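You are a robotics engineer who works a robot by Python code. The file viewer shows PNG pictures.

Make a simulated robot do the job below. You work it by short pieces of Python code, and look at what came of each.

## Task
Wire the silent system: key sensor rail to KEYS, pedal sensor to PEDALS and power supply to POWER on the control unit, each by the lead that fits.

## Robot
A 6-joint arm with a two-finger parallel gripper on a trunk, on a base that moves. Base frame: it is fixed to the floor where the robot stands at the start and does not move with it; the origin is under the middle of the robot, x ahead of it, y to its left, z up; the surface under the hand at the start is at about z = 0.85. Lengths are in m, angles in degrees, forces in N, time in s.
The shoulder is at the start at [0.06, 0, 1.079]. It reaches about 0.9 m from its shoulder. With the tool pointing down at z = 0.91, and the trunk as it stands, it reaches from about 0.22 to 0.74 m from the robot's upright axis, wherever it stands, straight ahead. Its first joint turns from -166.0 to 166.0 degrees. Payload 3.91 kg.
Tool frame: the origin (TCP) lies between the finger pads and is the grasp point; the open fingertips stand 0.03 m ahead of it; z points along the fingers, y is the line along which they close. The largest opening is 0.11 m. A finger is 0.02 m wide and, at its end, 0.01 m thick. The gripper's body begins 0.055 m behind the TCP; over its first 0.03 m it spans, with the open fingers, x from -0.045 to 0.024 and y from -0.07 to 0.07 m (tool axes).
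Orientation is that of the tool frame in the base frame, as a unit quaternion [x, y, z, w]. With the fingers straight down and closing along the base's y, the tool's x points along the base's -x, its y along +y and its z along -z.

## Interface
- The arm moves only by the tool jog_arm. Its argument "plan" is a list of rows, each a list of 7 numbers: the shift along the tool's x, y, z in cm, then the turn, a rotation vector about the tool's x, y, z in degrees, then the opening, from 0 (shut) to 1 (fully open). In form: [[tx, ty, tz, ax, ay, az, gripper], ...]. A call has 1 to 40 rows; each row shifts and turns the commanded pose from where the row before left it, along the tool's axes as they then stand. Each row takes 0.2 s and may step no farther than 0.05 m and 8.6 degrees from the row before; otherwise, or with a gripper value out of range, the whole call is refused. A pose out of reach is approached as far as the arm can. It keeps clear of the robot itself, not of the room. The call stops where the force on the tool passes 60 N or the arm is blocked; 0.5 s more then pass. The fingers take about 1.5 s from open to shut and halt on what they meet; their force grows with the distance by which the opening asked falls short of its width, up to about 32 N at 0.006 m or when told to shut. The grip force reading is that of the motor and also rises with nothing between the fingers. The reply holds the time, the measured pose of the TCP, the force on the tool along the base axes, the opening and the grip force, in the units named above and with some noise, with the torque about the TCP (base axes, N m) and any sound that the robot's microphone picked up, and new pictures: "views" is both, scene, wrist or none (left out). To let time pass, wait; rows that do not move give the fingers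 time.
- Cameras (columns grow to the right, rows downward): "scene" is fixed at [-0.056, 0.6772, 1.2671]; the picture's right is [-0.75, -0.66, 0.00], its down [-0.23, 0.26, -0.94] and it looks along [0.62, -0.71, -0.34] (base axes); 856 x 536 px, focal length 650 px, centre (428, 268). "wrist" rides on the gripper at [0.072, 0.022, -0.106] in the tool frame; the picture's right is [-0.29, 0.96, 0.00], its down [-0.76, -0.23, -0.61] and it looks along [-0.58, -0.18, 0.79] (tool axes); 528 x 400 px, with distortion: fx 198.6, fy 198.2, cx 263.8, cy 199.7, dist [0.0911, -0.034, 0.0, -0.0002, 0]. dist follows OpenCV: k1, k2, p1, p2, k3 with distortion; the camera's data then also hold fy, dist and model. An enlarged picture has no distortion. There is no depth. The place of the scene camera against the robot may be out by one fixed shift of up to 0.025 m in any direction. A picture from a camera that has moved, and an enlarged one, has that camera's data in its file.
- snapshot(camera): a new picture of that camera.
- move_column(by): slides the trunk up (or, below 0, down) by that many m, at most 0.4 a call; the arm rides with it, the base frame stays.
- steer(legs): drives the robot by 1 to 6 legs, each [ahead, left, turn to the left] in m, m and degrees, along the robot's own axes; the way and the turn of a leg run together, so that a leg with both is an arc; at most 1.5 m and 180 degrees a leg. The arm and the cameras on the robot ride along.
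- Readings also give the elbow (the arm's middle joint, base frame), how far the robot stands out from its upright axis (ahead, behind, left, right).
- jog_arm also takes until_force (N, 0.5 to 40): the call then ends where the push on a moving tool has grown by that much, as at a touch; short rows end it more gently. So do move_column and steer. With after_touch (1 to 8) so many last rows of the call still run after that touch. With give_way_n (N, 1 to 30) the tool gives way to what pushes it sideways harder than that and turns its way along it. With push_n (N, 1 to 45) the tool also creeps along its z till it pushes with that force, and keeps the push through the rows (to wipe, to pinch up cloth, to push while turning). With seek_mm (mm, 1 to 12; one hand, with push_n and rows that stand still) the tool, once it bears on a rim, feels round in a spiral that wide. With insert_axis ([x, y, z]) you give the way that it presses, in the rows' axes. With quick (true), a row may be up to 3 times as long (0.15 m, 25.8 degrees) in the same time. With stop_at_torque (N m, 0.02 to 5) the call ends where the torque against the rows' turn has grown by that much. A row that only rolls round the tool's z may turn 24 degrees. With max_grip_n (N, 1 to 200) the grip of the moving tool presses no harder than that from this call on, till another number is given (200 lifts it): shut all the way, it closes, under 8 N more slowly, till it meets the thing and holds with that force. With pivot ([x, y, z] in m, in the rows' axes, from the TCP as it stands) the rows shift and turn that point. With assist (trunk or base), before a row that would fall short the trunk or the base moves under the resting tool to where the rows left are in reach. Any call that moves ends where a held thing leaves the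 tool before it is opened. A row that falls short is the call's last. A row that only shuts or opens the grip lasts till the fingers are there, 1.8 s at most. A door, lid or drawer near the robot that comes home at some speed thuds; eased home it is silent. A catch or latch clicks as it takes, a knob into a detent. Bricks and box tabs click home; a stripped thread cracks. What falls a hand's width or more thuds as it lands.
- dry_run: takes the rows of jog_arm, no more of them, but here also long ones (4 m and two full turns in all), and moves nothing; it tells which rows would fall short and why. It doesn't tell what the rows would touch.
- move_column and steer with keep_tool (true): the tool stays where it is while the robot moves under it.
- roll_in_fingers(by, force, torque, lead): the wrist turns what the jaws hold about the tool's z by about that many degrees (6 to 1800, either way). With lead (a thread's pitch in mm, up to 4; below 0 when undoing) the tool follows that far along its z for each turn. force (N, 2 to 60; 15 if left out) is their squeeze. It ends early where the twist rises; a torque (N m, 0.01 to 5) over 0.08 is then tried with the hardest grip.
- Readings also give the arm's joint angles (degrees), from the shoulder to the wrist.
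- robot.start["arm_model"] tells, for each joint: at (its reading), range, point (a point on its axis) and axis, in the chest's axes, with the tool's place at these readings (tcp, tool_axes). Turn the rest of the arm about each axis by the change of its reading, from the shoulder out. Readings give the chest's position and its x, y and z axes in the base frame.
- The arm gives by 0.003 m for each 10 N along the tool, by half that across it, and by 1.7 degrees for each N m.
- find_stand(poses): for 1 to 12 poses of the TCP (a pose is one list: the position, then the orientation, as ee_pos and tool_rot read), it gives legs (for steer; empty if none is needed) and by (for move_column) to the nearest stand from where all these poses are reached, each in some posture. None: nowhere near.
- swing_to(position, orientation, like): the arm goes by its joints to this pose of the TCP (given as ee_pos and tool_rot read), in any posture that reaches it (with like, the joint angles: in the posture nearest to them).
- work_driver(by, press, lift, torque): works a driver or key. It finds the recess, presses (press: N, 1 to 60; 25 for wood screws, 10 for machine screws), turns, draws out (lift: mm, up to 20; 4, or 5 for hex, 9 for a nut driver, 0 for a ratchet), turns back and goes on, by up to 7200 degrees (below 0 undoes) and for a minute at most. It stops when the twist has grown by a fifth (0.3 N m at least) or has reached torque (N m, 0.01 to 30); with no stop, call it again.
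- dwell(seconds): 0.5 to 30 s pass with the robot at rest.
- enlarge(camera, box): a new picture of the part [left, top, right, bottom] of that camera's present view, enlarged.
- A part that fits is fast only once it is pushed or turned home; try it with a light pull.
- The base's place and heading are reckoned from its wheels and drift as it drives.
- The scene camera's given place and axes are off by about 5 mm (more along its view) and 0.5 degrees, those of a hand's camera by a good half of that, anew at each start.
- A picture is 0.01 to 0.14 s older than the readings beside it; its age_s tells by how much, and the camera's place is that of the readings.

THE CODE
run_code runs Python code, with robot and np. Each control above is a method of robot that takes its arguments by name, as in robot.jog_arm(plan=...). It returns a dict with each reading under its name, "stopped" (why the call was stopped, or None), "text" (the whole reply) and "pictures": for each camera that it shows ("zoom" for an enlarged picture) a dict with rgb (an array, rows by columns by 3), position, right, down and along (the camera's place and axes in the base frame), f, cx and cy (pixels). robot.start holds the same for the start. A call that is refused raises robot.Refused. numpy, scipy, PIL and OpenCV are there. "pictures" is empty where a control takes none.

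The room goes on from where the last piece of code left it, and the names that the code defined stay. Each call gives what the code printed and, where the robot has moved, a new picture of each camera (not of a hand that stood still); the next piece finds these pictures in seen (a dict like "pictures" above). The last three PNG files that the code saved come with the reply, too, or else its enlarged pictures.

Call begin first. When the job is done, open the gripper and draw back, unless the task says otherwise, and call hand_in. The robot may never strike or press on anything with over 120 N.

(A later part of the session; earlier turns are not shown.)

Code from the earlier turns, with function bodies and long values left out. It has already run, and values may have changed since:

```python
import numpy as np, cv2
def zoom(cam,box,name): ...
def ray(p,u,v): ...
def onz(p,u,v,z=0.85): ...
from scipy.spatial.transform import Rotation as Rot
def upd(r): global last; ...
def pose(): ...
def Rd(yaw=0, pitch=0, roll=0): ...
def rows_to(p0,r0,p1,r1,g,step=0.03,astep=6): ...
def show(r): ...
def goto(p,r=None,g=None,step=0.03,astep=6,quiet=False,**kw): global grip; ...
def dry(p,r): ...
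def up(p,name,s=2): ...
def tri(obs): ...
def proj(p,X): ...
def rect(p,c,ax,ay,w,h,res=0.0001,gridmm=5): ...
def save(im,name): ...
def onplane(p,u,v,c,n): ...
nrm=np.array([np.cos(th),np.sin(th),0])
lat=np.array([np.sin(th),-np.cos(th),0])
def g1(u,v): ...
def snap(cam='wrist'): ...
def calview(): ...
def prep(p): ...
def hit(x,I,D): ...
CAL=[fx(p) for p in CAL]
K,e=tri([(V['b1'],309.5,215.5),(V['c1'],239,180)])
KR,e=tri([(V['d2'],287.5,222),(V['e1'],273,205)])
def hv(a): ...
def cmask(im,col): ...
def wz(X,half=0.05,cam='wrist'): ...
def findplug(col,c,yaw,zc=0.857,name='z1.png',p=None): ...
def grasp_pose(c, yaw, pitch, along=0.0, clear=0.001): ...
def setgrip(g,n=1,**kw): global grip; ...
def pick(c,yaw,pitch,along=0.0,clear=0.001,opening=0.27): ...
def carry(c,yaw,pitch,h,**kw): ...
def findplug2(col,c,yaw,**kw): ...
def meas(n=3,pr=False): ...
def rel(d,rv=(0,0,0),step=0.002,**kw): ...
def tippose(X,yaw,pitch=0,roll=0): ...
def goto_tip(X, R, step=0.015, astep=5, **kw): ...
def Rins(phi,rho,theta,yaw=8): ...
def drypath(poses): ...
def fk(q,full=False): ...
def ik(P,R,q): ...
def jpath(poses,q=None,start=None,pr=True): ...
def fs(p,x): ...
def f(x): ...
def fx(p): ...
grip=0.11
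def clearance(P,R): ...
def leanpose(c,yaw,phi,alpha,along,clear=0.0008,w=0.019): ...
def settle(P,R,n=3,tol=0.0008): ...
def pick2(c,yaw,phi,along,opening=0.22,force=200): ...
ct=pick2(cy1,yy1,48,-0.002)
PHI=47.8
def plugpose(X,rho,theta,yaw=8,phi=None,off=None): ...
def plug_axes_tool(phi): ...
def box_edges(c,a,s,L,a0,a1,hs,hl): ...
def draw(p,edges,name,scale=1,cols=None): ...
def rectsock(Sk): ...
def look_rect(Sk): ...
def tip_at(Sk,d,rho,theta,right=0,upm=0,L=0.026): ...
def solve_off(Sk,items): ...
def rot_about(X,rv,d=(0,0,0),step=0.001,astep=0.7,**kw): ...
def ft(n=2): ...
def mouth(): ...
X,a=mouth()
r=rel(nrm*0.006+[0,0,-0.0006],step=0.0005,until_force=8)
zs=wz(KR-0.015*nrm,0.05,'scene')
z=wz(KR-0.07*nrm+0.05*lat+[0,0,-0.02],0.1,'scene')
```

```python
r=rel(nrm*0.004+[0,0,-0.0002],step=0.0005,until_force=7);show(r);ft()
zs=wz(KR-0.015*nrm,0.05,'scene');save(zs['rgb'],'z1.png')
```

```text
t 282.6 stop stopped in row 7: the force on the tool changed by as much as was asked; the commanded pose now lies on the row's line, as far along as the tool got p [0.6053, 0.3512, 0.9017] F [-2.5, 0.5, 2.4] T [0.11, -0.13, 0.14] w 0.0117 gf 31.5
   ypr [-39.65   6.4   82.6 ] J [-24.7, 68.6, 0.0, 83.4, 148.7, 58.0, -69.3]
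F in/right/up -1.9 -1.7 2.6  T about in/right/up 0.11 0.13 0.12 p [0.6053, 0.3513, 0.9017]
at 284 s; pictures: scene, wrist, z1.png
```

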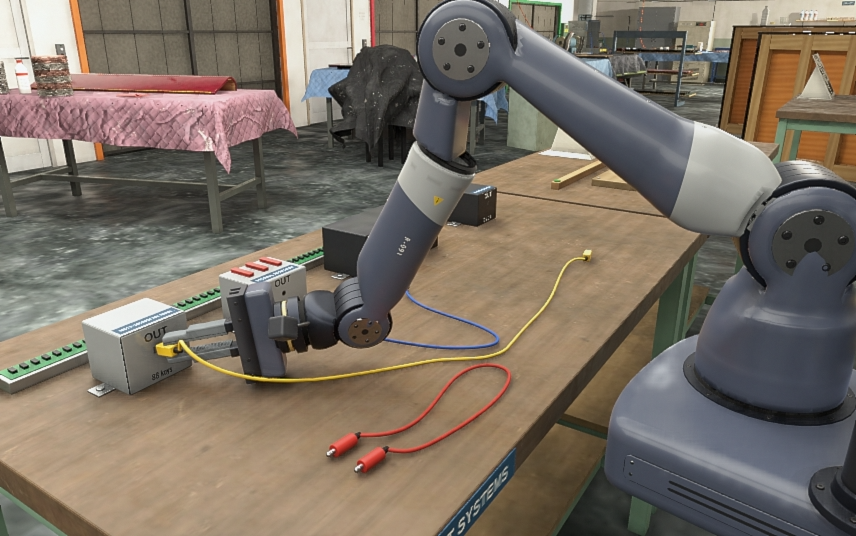

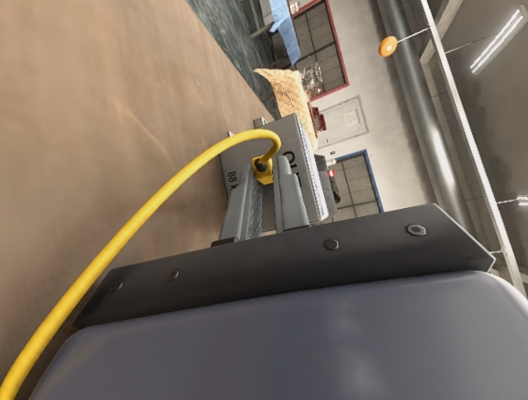

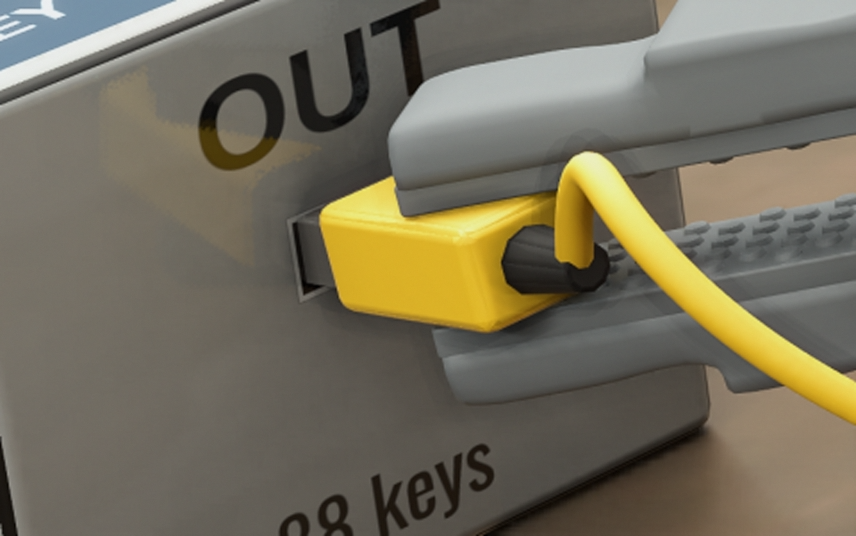

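```python
r=rel(nrm*0.001,step=0.0005)
r=setgrip(0.14,3);ft(1)
zs=wz(KR-0.015*nrm,0.05,'scene');save(zs['rgb'],'z1.png')
```

```text
F in/right/up 0.4 -0.2 -0.8  T about in/right/up -0.02 -0.00 -0.02 p [0.6072, 0.3503, 0.9036]
at 287 s; pictures: scene, wrist, z1.png
```

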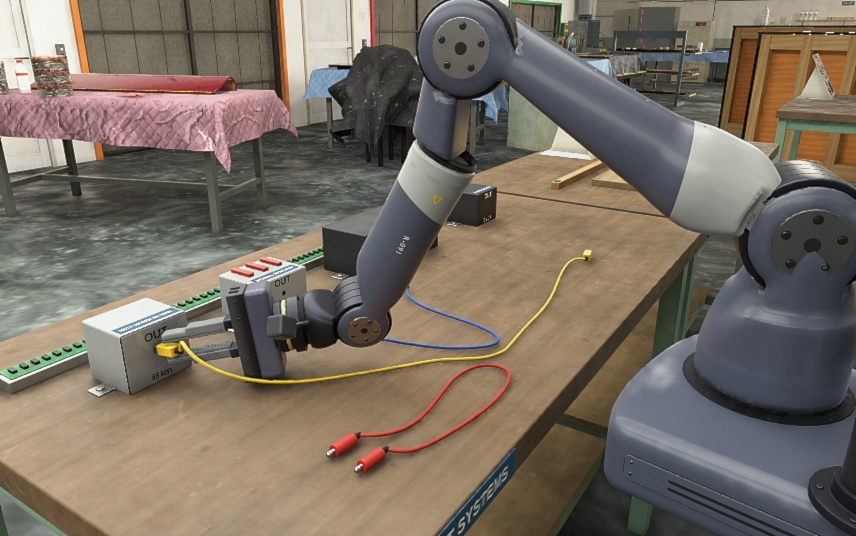

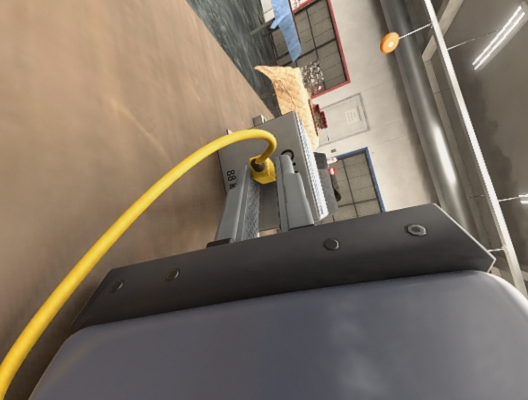

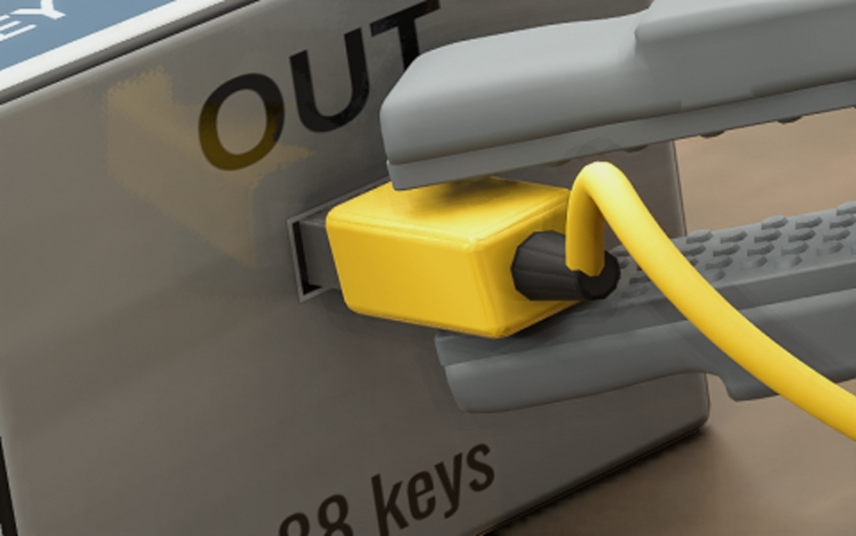

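```python
for g in [0.17,0.20,0.225]:
    r=setgrip(g,2)
r=rel(nrm*0.002,step=0.0005,until_force=3);ft(1)
zs=wz(KR-0.015*nrm,0.05,'scene');save(zs['rgb'],'z1.png')
```

```text
F in/right/up 0.3 -0.5 -0.4  T about in/right/up 0.04 -0.01 -0.01 p [0.6072, 0.351, 0.9019]
at 290 s; pictures: scene, wrist, z1.png
```

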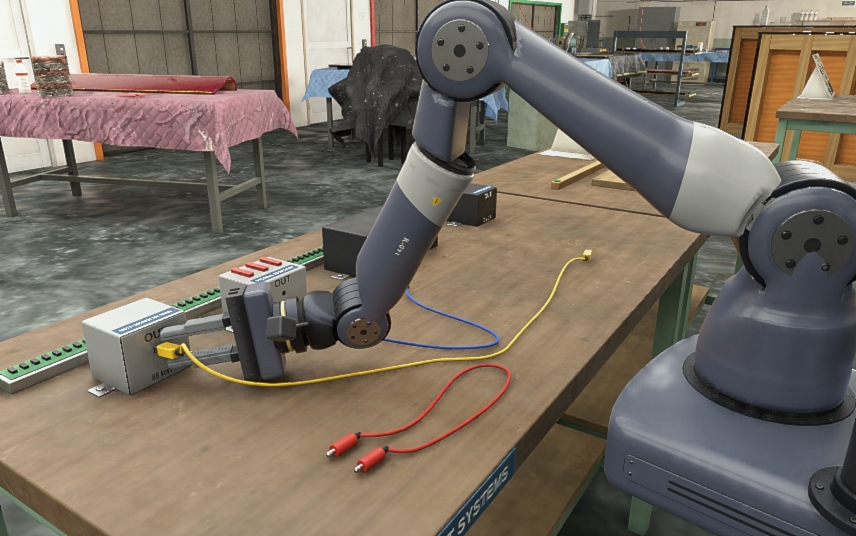

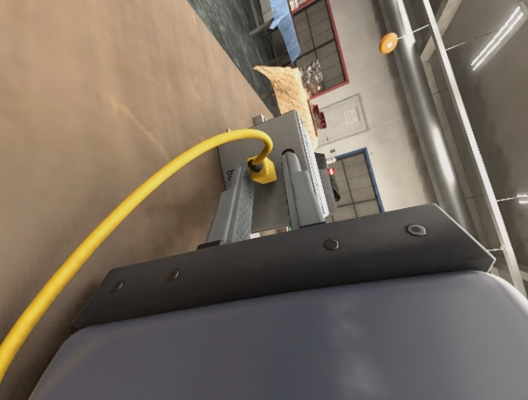

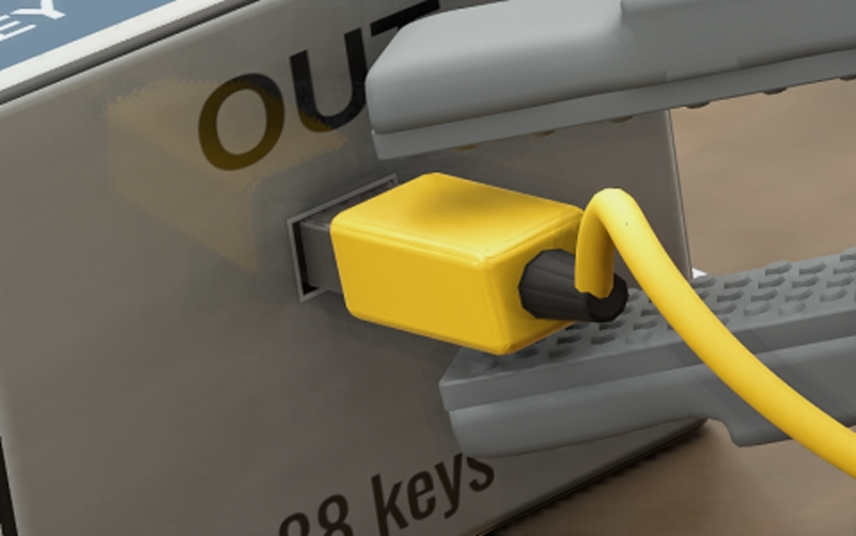

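```python
r=setgrip(0.28,2)
zs=wz(KR-0.015*nrm,0.05,'scene');save(zs['rgb'],'z1.png')
r=rel(lat*0.012+[0,0,0.002],step=0.002,until_force=3)
r=rel(lat*0.025-nrm*0.003+[0,0,0.006],step=0.003,until_force=3);show(r)
zs=wz(KR-0.015*nrm,0.05,'scene');save(zs['rgb'],'z2.png')
```

```text
t 295.2 stop None p [0.6104, 0.313, 0.9122] F [0.3, 0.1, 0.3] T [-0.02, 0.01, 0.01] w 0.0312 gf 0.0
   ypr [-40.18   6.46  82.36] J [-20.3, 66.5, 0.0, 86.4, 144.5, 59.6, -68.0]
at 295 s; pictures: scene, wrist, z1.png, z2.png
```

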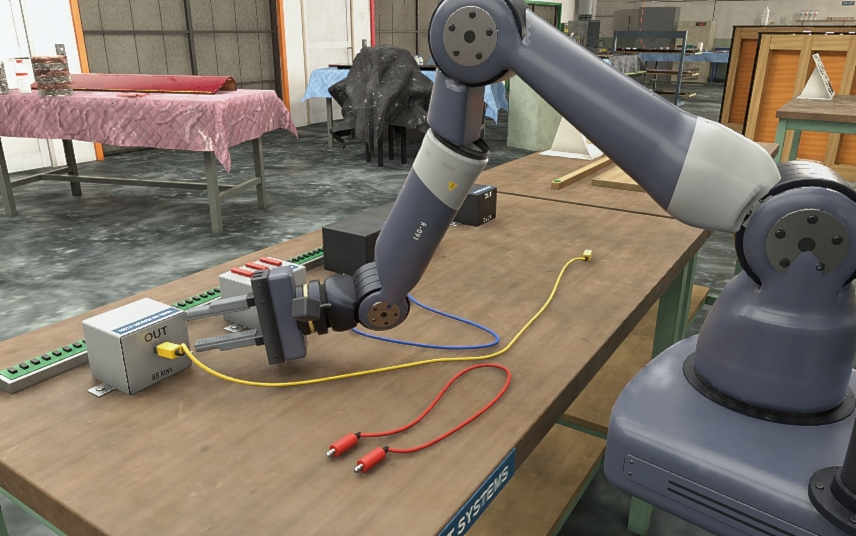

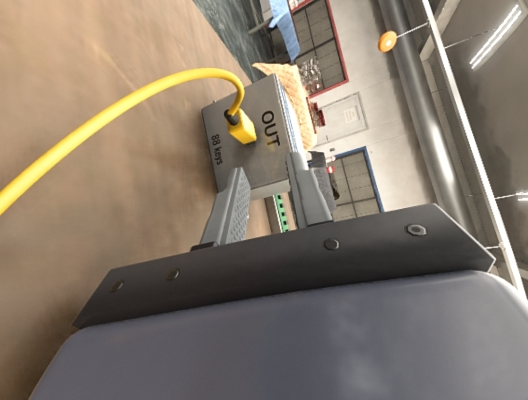

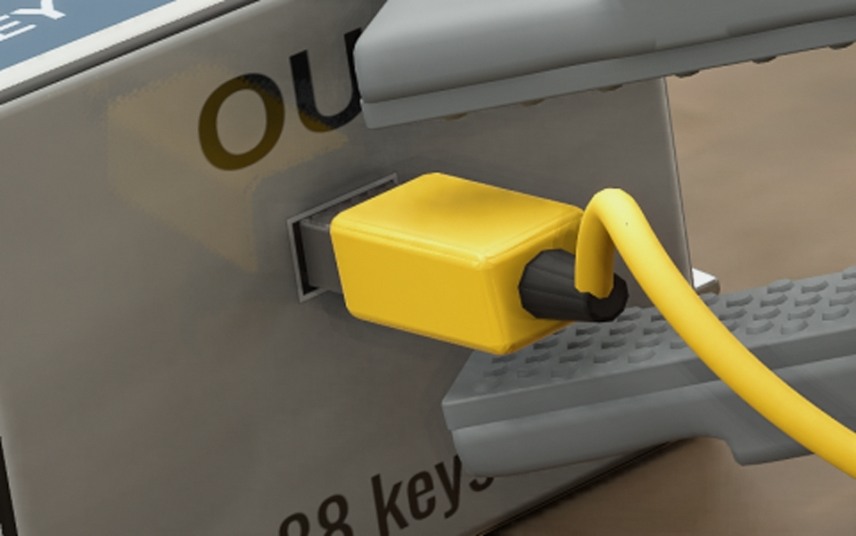

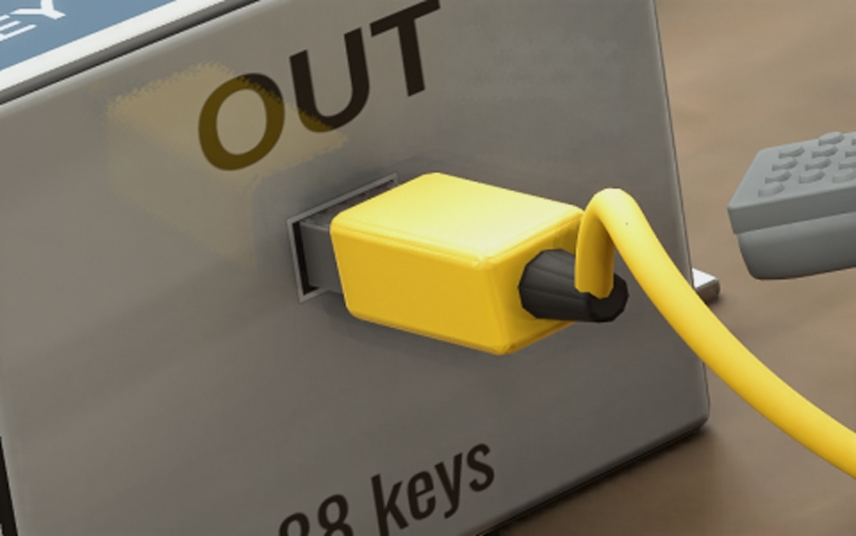

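```python
def over(Sk,back,phi,below=0.010,upm=0.0,right=0.0):
    # finger centre line crosses the plug axis 'back' before the face; fingertips reach 'below' past the axis
    R=Rd(8,phi); X=Sk-nrm*back+lat*right+[0,0,upm]
    return X-R.apply([0,0,0.03-below]),R
p,q=pose()
Xh=KR-0.05*nrm+[0,0,0.12]
path=[(p+[0,0,0.09]-0.015*nrm,q),(Xh+0.03*lat,Rins(48,60,35)),(Xh,Rins(48,25,42)),(Xh,Rd(8,15)),over(KR,0.023,20,upm=0.04)]
jpath(path);drypath(path)
for P,R in path: clearance(P,R)
```

```text
[-21.  53.   0.  93. 142.  54. -63.] err 0.000 maxstep 5.0 max|j5,j6,j7| [144.  60.  68.] min|j6| 54.0
[-24.  46.   0.  75.  55.  33.  18.] err 0.000 maxstep 17.0 max|j5,j6,j7| [142.  54.  63.] min|j6| 29.0
[-31.  54.   0.  50.  13.  62.  36.] err 0.000 maxstep 9.0 max|j5,j6,j7| [55. 62. 36.] min|j6| 33.0
[-37.  54.   0.  48.  -8.  64.  32.] err 0.000 maxstep 4.0 max|j5,j6,j7| [13. 64. 36.] min|j6| 62.0
[-37.  59.   0.  51. -12.  53.  35.] err 0.000 maxstep 6.0 max|j5,j6,j7| [12. 64. 35.] min|j6| 53.0
8 every row is in reach
body to face 0.0676 to bench 0.1024; cam to face 0.1511 to bench 0.1726; 
body to face 0.0267 to bench 0.1622; cam to face 0.1113 to bench 0.2344; 
body to face 0.0187 to bench 0.1982; cam to face 0.1063 to bench 0.2462; 
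body to face 0.04 to bench 0.2111; cam to face 0.1295 to bench 0.2262; 
body to face 0.0251 to bench 0.1463; cam to face 0.1154 to bench 0.1541;
at 295 s; pictures: scene, wrist
```

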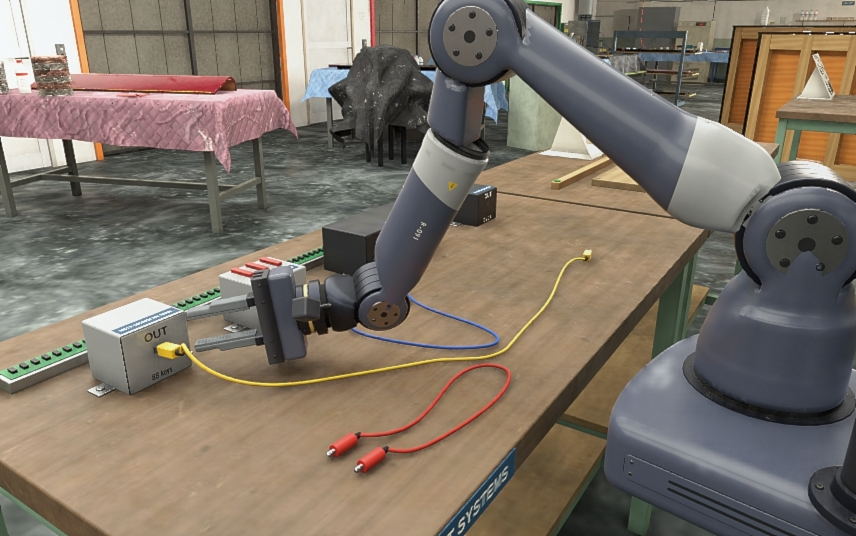

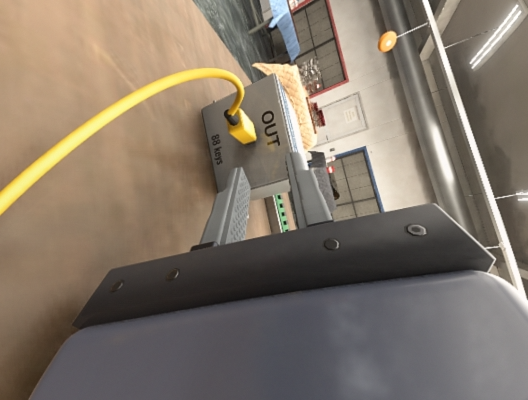

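```python
r=rel(-0.008*nrm+[0,0,0.01],step=0.004)
for P,R in path:
    r=goto(P,R,step=0.015,astep=3,quiet=True)
show(r)
def topview(Sk,name='z1.png',z=0.0):
    c=Sk-0.02*nrm+[0,0,z]
    p=wz(c,0.045); im=rect(p,c,nrm,lat,0.09,0.06)
    cv2.line(im,(0,300),(900,300),(0,255,0),1);cv2.line(im,(650,0),(650,600),(0,255,0),1)
    save(im,name);return p
p=topview(KR)
zs=wz(KR-0.015*nrm,0.05,'scene');save(zs['rgb'],'z2.png')
```

```text
t 307.8 stop None p [0.6095, 0.373, 0.9521] F [-0.1, 0.5, 0.2] T [0.0, 0.06, -0.02] w 0.0312 gf 0.0
   ypr [  8.19 -20.31  -0.19] J [-37.1, 58.8, 0.0, 52.1, -12.4, 51.8, 35.2]
at 308 s; pictures: scene, wrist, z1.png, z2.png
```

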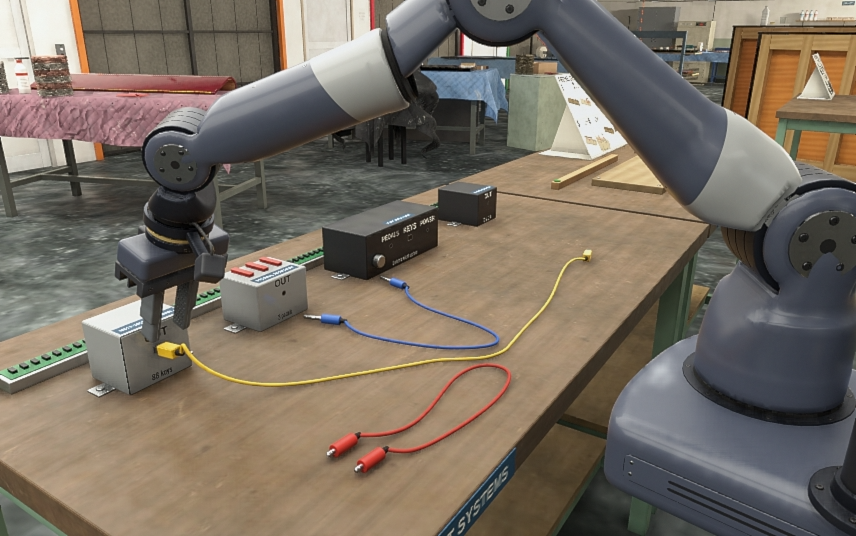

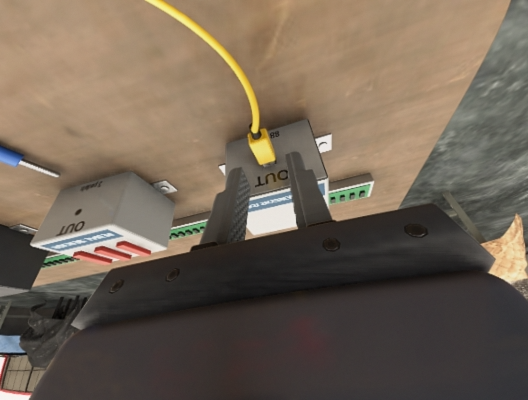

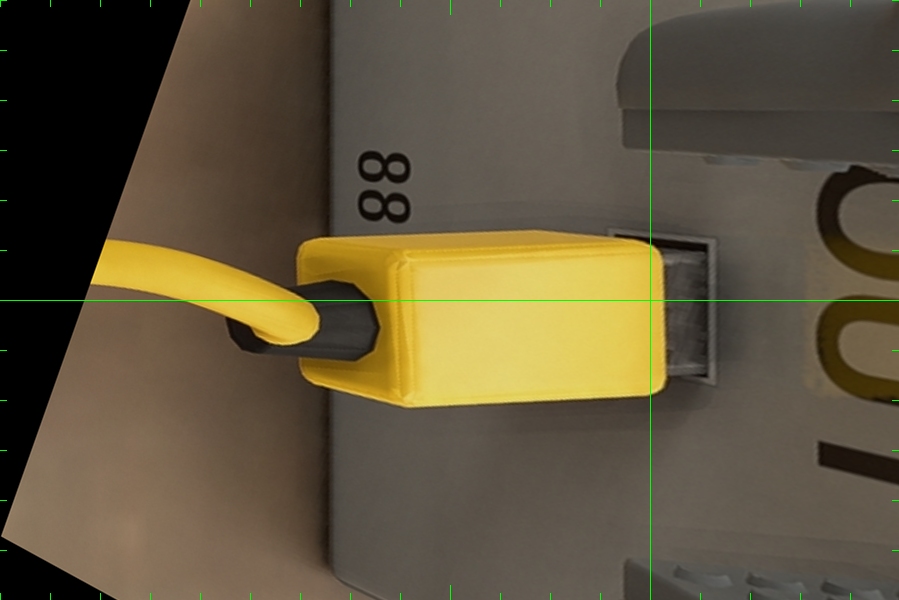

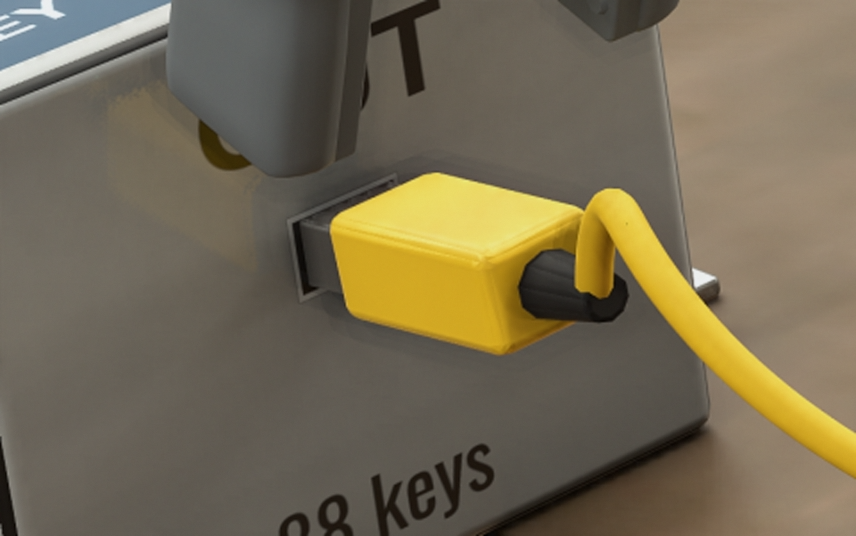

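```python
r=rel(nrm*0.002+lat*0.0007+[0,0,-0.030],step=0.005,until_force=3);show(r)
p=topview(KR,'z1.png')
r=rel([0,0,-0.010],step=0.003,until_force=3);show(r)
p=topview(KR,'z2.png')
zs=wz(KR-0.015*nrm,0.05,'scene');save(zs['rgb'],'z3.png')
```

```text
t 309.7 stop None p [0.6131, 0.3722, 0.9226] F [-0.2, 0.4, 0.1] T [0.01, -0.03, -0.03] w 0.0312 gf 0.1
   ypr [  8.04 -20.21  -0.04] J [-36.9, 61.8, 0.0, 51.8, -12.8, 49.2, 35.7]
t 310.9 stop None p [0.6143, 0.3742, 0.912] F [1.0, -0.3, -0.1] T [0.01, 0.01, 0.0] w 0.0312 gf 0.2
   ypr [  8.04 -20.21  -0.04] J [-37.0, 62.7, 0.0, 51.9, -13.1, 48.2, 36.2]
at 311 s; pictures: scene, wrist, z1.png, z2.png, z3.png
```

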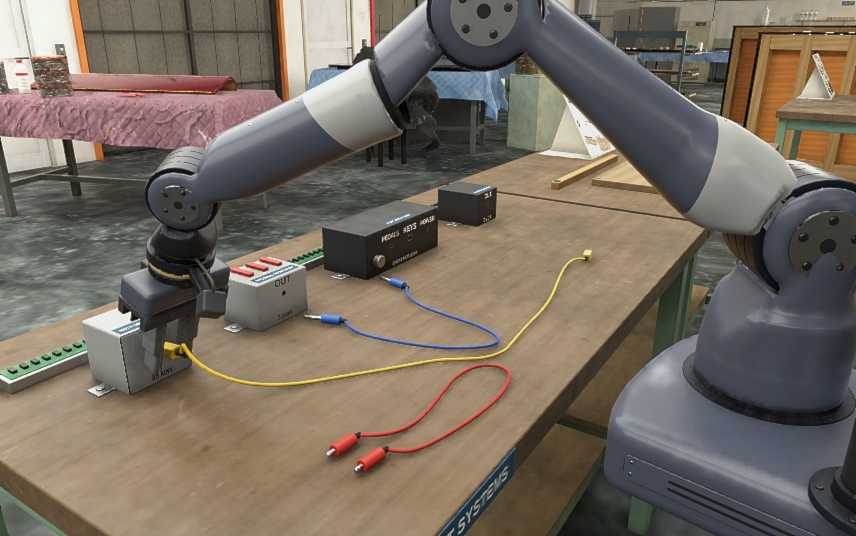

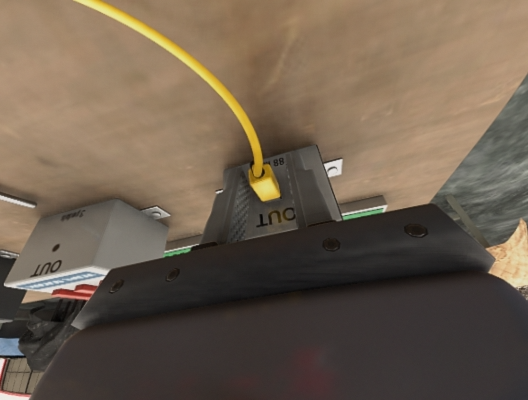

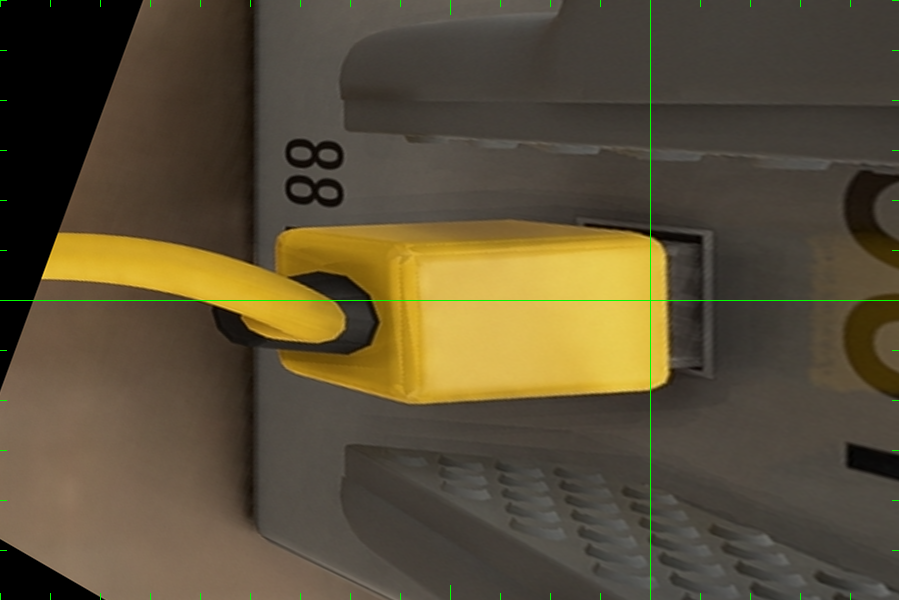

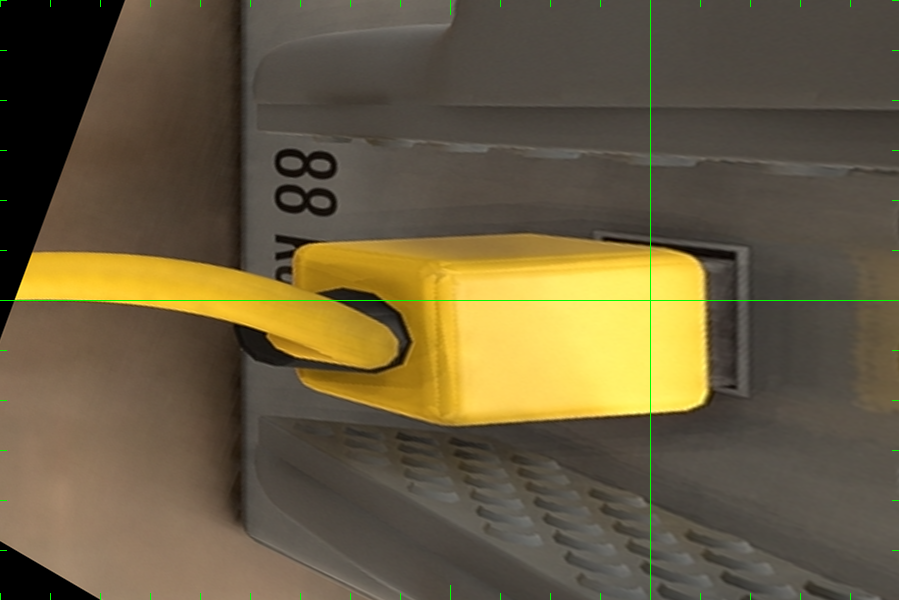

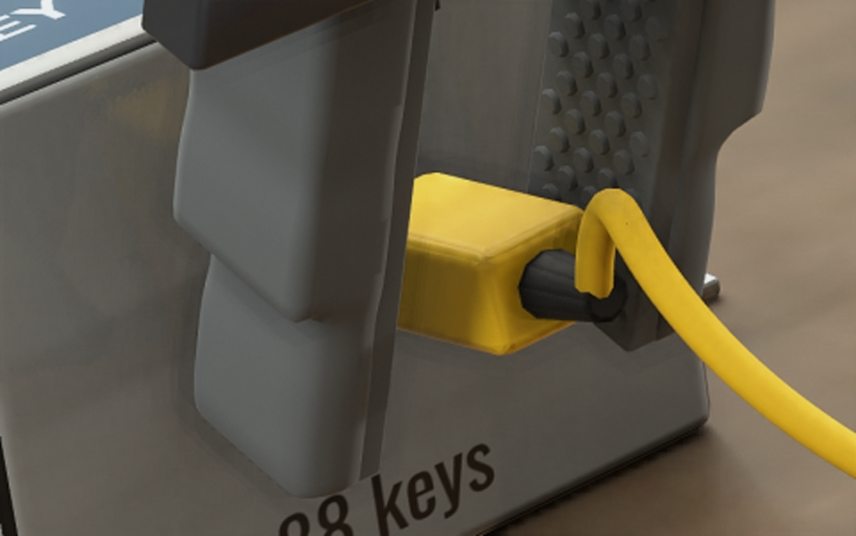

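```python
Ts=[(Rot.from_quat(p['q']).inv().apply(p['position']-p['tcp']),Rot.from_quat(p['q']).inv()*Rot.from_matrix(np.stack([p['right'],p['down'],p['along']],1))) for p in CAL]
Tp=np.mean([t[0] for t in Ts],0);TR=Rot.concatenate([t[1] for t in Ts]).mean();print(Tp,np.std([t[0] for t in Ts],0))
_wz=wz
def wz(X,half=0.05,cam='wrist'):
    z=_wz(X,half,cam)
    if cam=='wrist':
        p,q=pose();z=dict(z);z['position']=p+q.apply(Tp);z['right'],z['down'],z['along']=(q*TR).as_matrix().T
    return z
r=setgrip(0.0,5,max_grip_n=200);show(r);ft()
pA=pose()[0]
r=rel(nrm*0.009,step=0.0005,until_force=12);show(r);print(r['text']);ft()
zs=wz(KR-0.015*nrm,0.05,'scene');save(zs['rgb'],'z1.png')
p=topview(KR,'z2.png')
```

```text
[ 0.0712  0.021  -0.1017] [0.0013 0.0008 0.0006]
t 312.5 stop None p [0.6128, 0.3734, 0.9125] F [-1.9, -2.2, 1.1] T [-0.09, -0.02, -0.02] w 0.0138 gf 32.3
   ypr [  8.11 -20.18  -0.4 ] J [-37.0, 62.6, 0.0, 51.9, -13.2, 48.4, 36.3]
F in/right/up -1.0 2.6 0.8  T about in/right/up -0.05 0.02 -0.09 p [0.6128, 0.3734, 0.9125]
t 317.6 stop stopped in row 17: the force on the tool changed by as much as was asked; the commanded pose now lies on the row's line, as far along as the tool got p [0.6154, 0.3731, 0.9137] F [-1.6, -1.6, -0.4] T [-0.01, -0.03, -0.05] w 0.0138 gf 31.7
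   ypr [  8.22 -19.96  -0.4 ] J [-36.9, 63.2, 0.0, 50.7, -12.9, 49.4, 35.7]
time_s: 317.6
ee_pos: [0.6154, 0.3731, 0.9137]
tool_rot: [-0.07, 0.982, 0.009, 0.173]
wrist_force: [-1.6, -1.6, -0.4]
wrist_torque: [-0.01, -0.03, -0.05]
grip_width: 0.0138
grasp_force: 31.7
joint angles: [-36.9, 63.2, 0.0, 50.7, -12.9, 49.4, 35.7]
elbow: [0.309, 0.188, 1.2685]
joints allow a turn about the tool's z of: [130.0, -200.0]
trunk travel left (down, up): [-0.519, 0.071]
robot x, y, heading: [-0.0003, 0.0014, 0.2]
stands out: [0.639, 0.296, 0.43, 0.296]
chest position: [-0.0001, 0.0003, 1.0794]
chest axes: [[1.0, -0.0001, -0.0006], [0.0001, 1.0, -0.0012], [0.0006, 0.0012, 1.0]]
stopped in row 17: the force on the tool changed by as much as was asked; the commanded pose now lies on the row's line, as far along as the tool got
F in/right/up -3.5 0.5 1.3  T about in/right/up -0.03 0.03 -0.06 p [0.6154, 0.373, 0.9136]
at 319 s; pictures: scene, wrist, z1.png, z2.png
```

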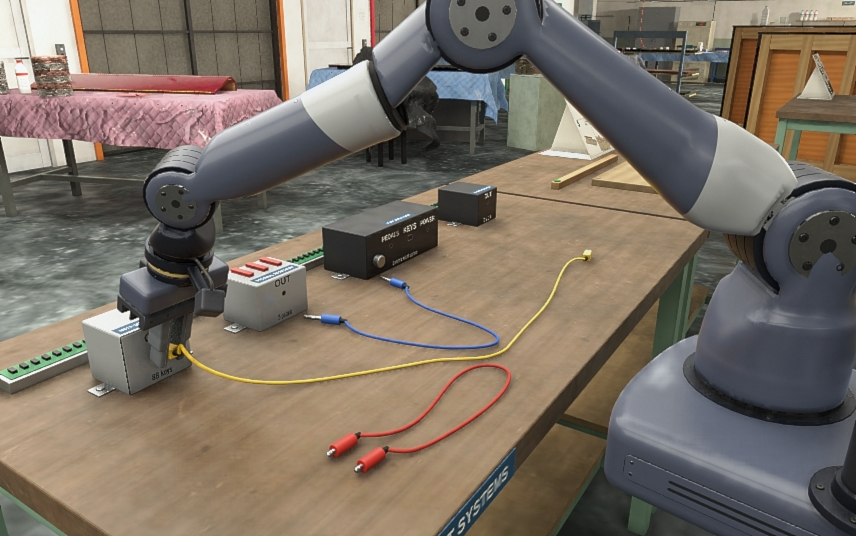

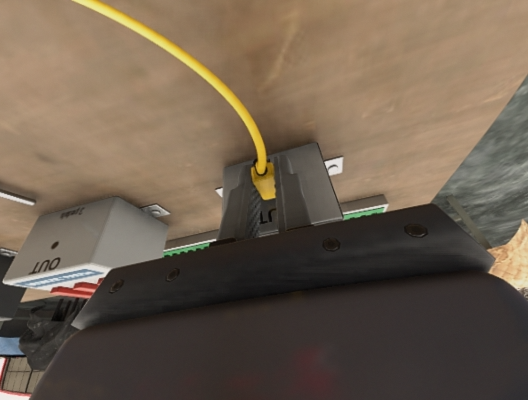

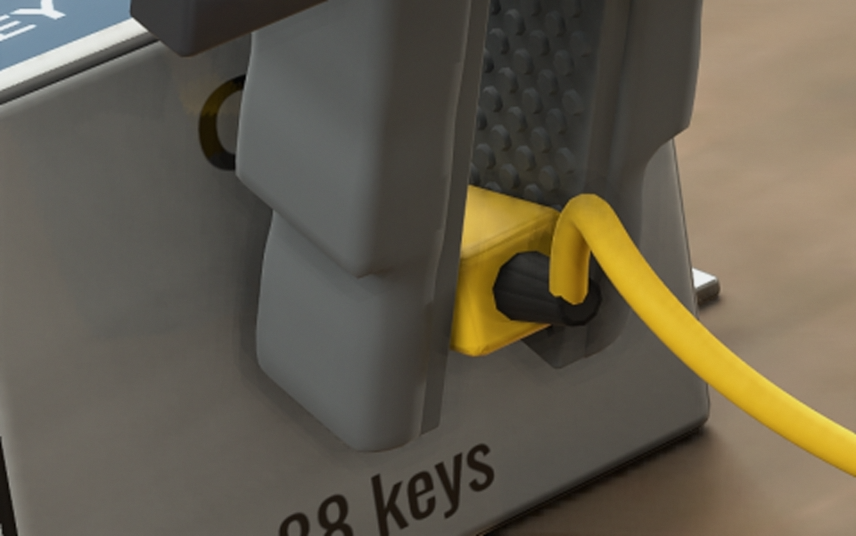

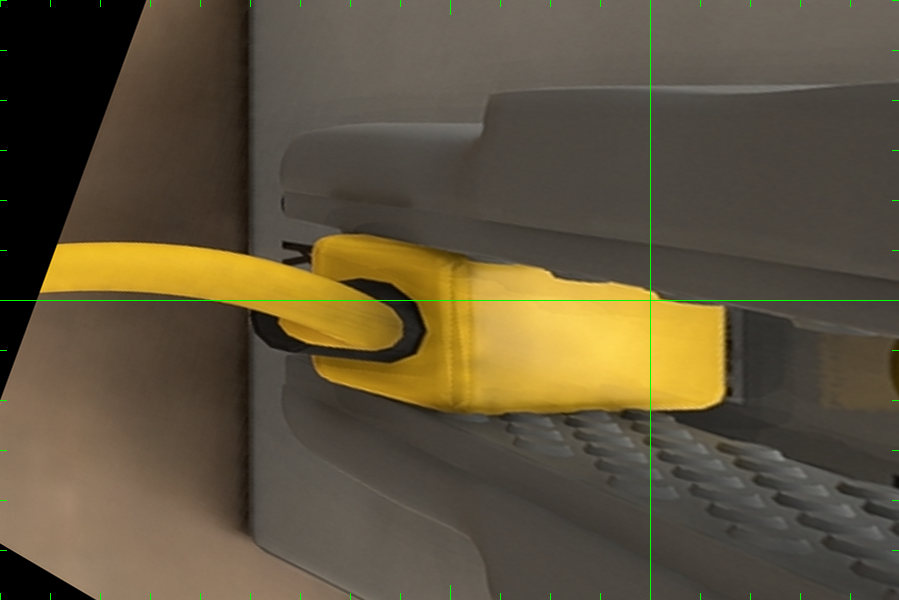

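```python
def push_steps(n,dstep=0.001,fmax=28):
    for i in range(n):
        r=rel(nrm*dstep,step=0.0005); F=np.array(r['wrist_force'])
        snd=[l for l in r['text'].split('\n') if any(k in l.lower() for k in ['sound','click','hear','thud'])]
        print(i,'F in/right/up %.1f %.1f %.1f'%(F@nrm,F@lat,F[2]),'T',r['wrist_torque'],'in %.1f'%((np.array(r['ee_pos'])-K)@nrm*1000),r['joint angles'],snd,r['stopped'])
        if -F@nrm>fmax or r['stopped']: break
push_steps(10,fmax=22)
zs=wz(KR-0.015*nrm,0.05,'scene');save(zs['rgb'],'z1.png')
p=topview(KR,'z2.png')
```

```text
0 F in/right/up -3.5 1.1 0.6 T [-0.03, -0.01, -0.04] in -26.0 [-36.9, 63.1, 0.0, 51.0, -13.0, 49.0, 35.8] [] None
1 F in/right/up -6.5 2.2 1.4 T [-0.04, 0.07, -0.05] in -26.0 [-36.9, 63.2, 0.0, 50.8, -13.0, 49.2, 35.8] [] None
2 F in/right/up -9.9 2.6 2.8 T [-0.02, 0.05, -0.12] in -25.9 [-36.8, 63.4, 0.0, 50.4, -12.9, 49.6, 35.7] [] None
3 F in/right/up -10.9 2.7 1.0 T [-0.06, 0.13, -0.12] in -25.8 [-36.8, 63.5, 0.0, 50.1, -12.8, 49.9, 35.7] [] None
4 F in/right/up -14.8 3.4 1.0 T [-0.04, 0.11, -0.11] in -25.4 [-36.8, 63.6, 0.0, 49.9, -12.6, 50.1, 35.5] [] None
5 F in/right/up -14.4 0.7 1.2 T [-0.02, 0.14, -0.05] in -25.0 [-36.8, 63.6, 0.0, 49.8, -12.5, 50.1, 35.3] [] None
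6 F in/right/up -12.5 2.2 1.0 T [0.0, 0.1, -0.07] in -24.0 [-36.7, 63.8, 0.0, 49.6, -12.6, 50.0, 35.3] [] None
7 F in/right/up -13.4 1.5 1.2 T [-0.02, 0.1, -0.1] in -22.9 [-36.7, 63.9, 0.0, 49.4, -12.5, 50.1, 35.2] ['heard: snap'] None
8 F in/right/up -12.7 2.5 0.4 T [-0.02, 0.13, -0.05] in -22.9 [-36.6, 64.0, 0.0, 49.1, -12.5, 50.3, 35.1] [] None
9 F in/right/up -16.6 2.1 1.3 T [0.01, 0.15, -0.04] in -22.5 [-36.6, 64.2, 0.0, 48.7, -12.3, 50.6, 34.9] [] None
at 326 s; pictures: scene, wrist, z1.png, z2.png
```

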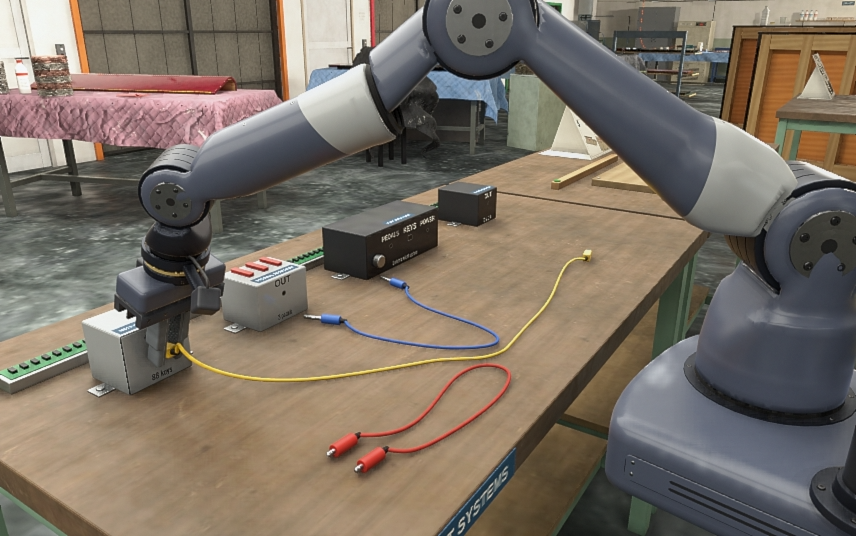

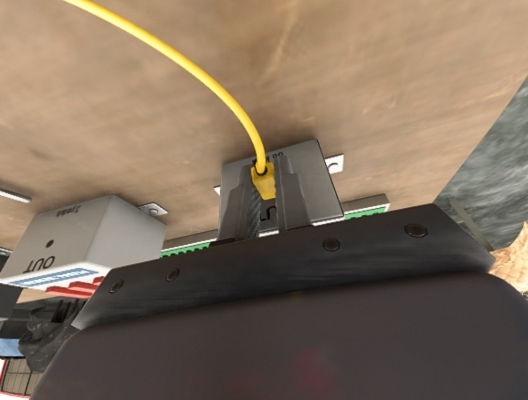

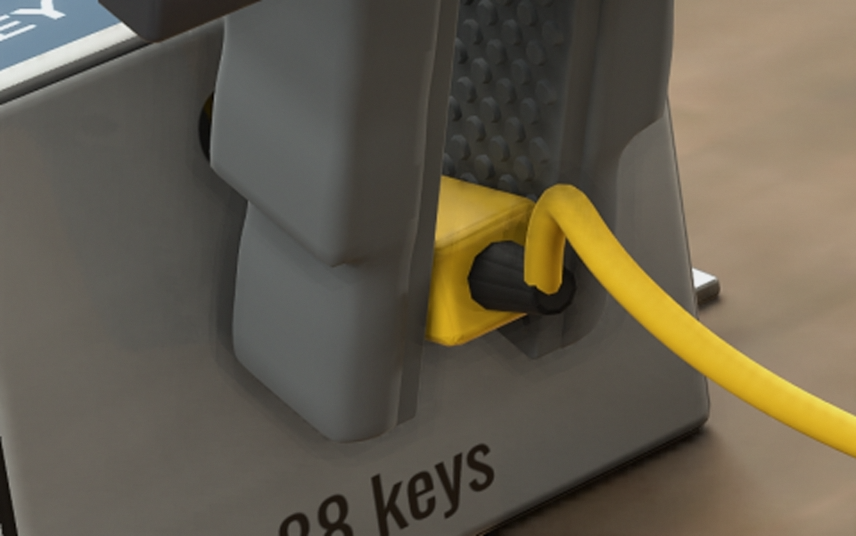

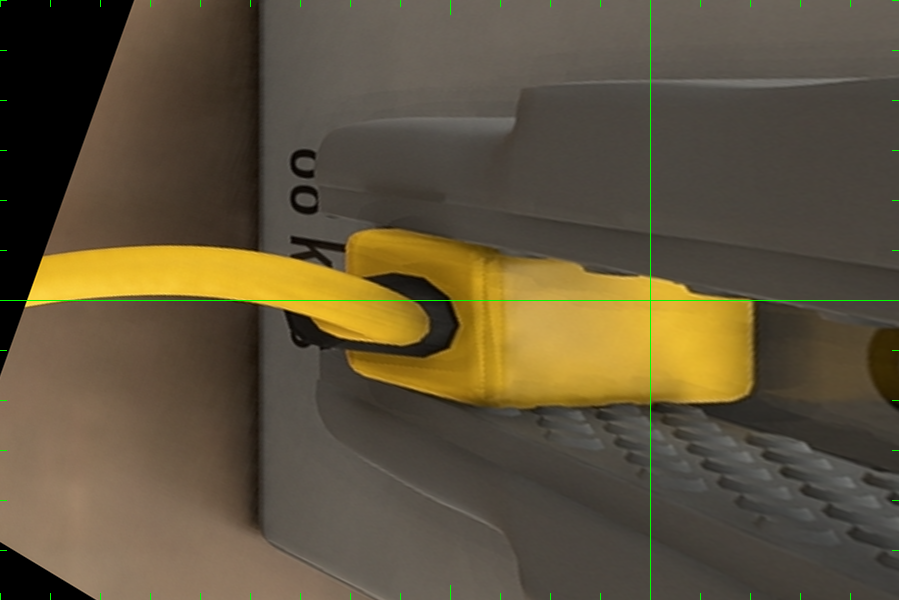

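```python
push_steps(1,fmax=22)
def unload_and_test(pull=3.0):
    for i in range(16):
        r=rel(-nrm*0.001,step=0.0005); F=np.array(r['wrist_force'])
        print(i,'F in %.1f'%(F@nrm),'in %.1f'%((np.array(r['ee_pos'])-K)@nrm*1000),[l for l in r['text'].split('\n') if 'heard' in l],end=' | ')
        if F@nrm>pull: break
    print();F,T=ft(1)
    r=rel(nrm*(0.0004*max(F@nrm,0)+0.0007),step=0.0005);ft(1)
unload_and_test(2.5)
r=setgrip(0.28,3)
r=rel([0,0,0.045]-0.006*nrm,step=0.006,until_force=3);show(r)
zs=wz(KR-0.015*nrm,0.05,'scene');save(zs['rgb'],'z1.png')
p=topview(KR,'z2.png')
```

```text
0 F in/right/up -19.1 2.8 2.1 T [0.0, 0.11, -0.07] in -22.4 [-36.6, 64.2, 0.0, 48.6, -12.3, 50.7, 34.9] [] None
0 F in -16.5 in -22.4 [] | 1 F in -12.8 in -22.4 [] | 2 F in -10.7 in -22.4 [] | 3 F in -6.6 in -22.6 [] | 4 F in -6.0 in -22.6 [] | 5 F in -3.0 in -22.6 [] | 6 F in -1.7 in -22.6 [] | 7 F in 1.7 in -22.7 [] | 8 F in 3.1 in -21.6 [] | 
F in/right/up 3.3 -3.0 0.5  T about in/right/up 0.05 0.13 0.05 p [0.6197, 0.3737, 0.9124]
F in/right/up -1.1 -2.5 -0.5  T about in/right/up 0.04 0.14 0.03 p [0.6198, 0.3738, 0.9126]
t 340.0 stop None p [0.6144, 0.3723, 0.9565] F [0.1, 0.8, -0.1] T [-0.01, 0.0, 0.01] w 0.0311 gf 0.1
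   ypr [  8.31 -20.2   -0.2 ] J [-36.8, 59.0, 0.0, 50.7, -12.1, 53.0, 34.4]
at 340 s; pictures: scene, wrist, z1.png, z2.png
```

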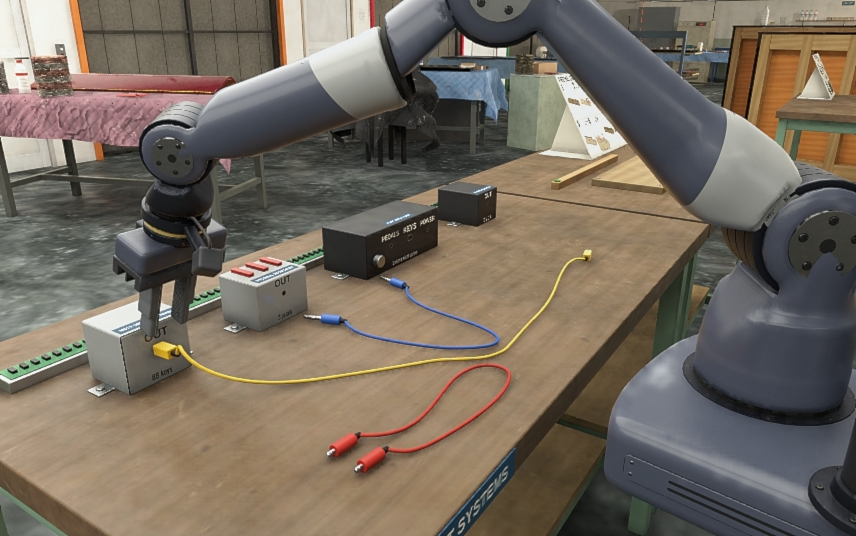

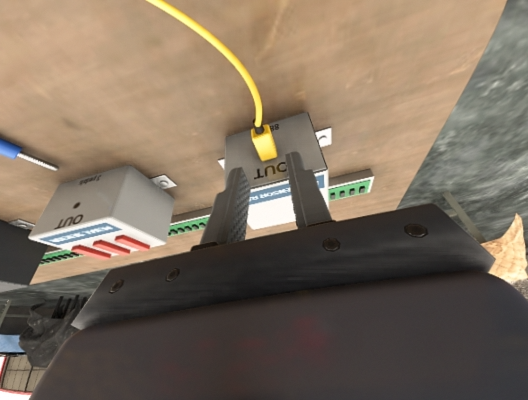

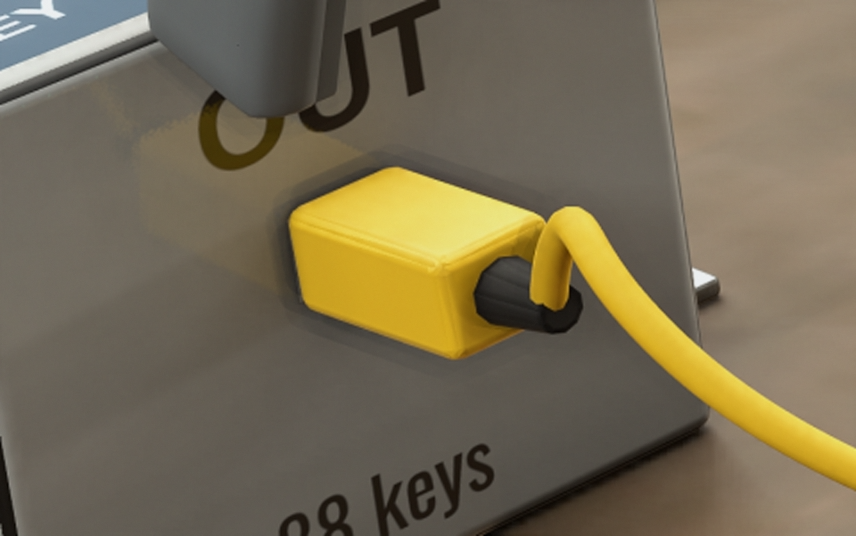

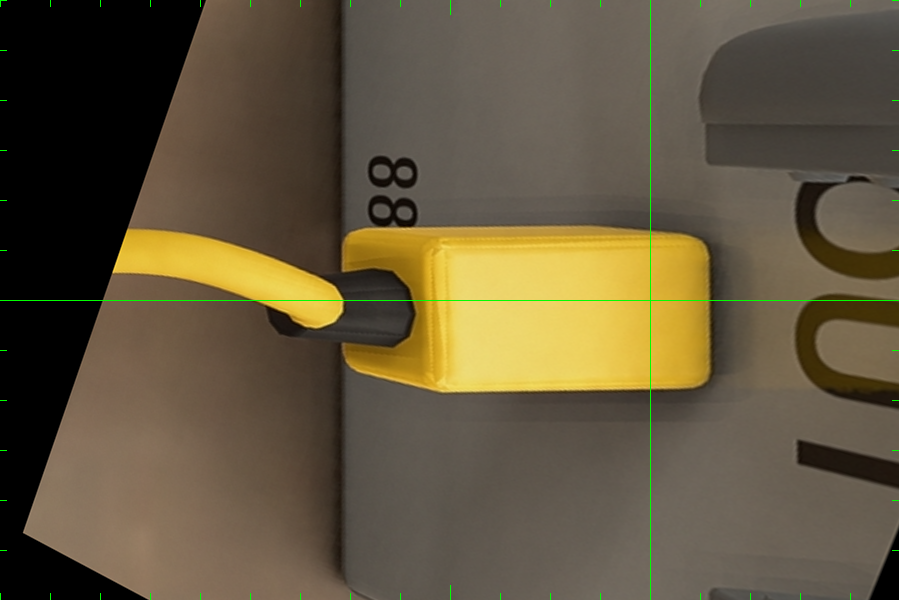

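```python
r=goto([0.56,0.33,1.02],Rd(8,15),quiet=True)
r=goto([0.50,-0.2,1.02],Rd(-40,12),quiet=True)
r=carry([0.468,-0.382],-69,15,0.04,step=0.02,g=0.3)
cy2,yy2,p=findplug2('yellow',[0.468,-0.382],-69)
```

```text
t 349.4 stop None p [0.4615, -0.372, 0.9217] F [-0.5, 0.7, -0.4] T [0.03, 0.01, 0.01] w 0.0327 gf 0.1
   ypr [-69.12 -15.46   0.04] J [40.1, 47.7, 0.0, 79.4, -11.4, 40.0, 36.9]
yellow centre [ 0.4694 -0.3829  0.857 ] yaw -69.0 size mm 32.0 14.8
at 349 s; pictures: scene, wrist, z1.png
```

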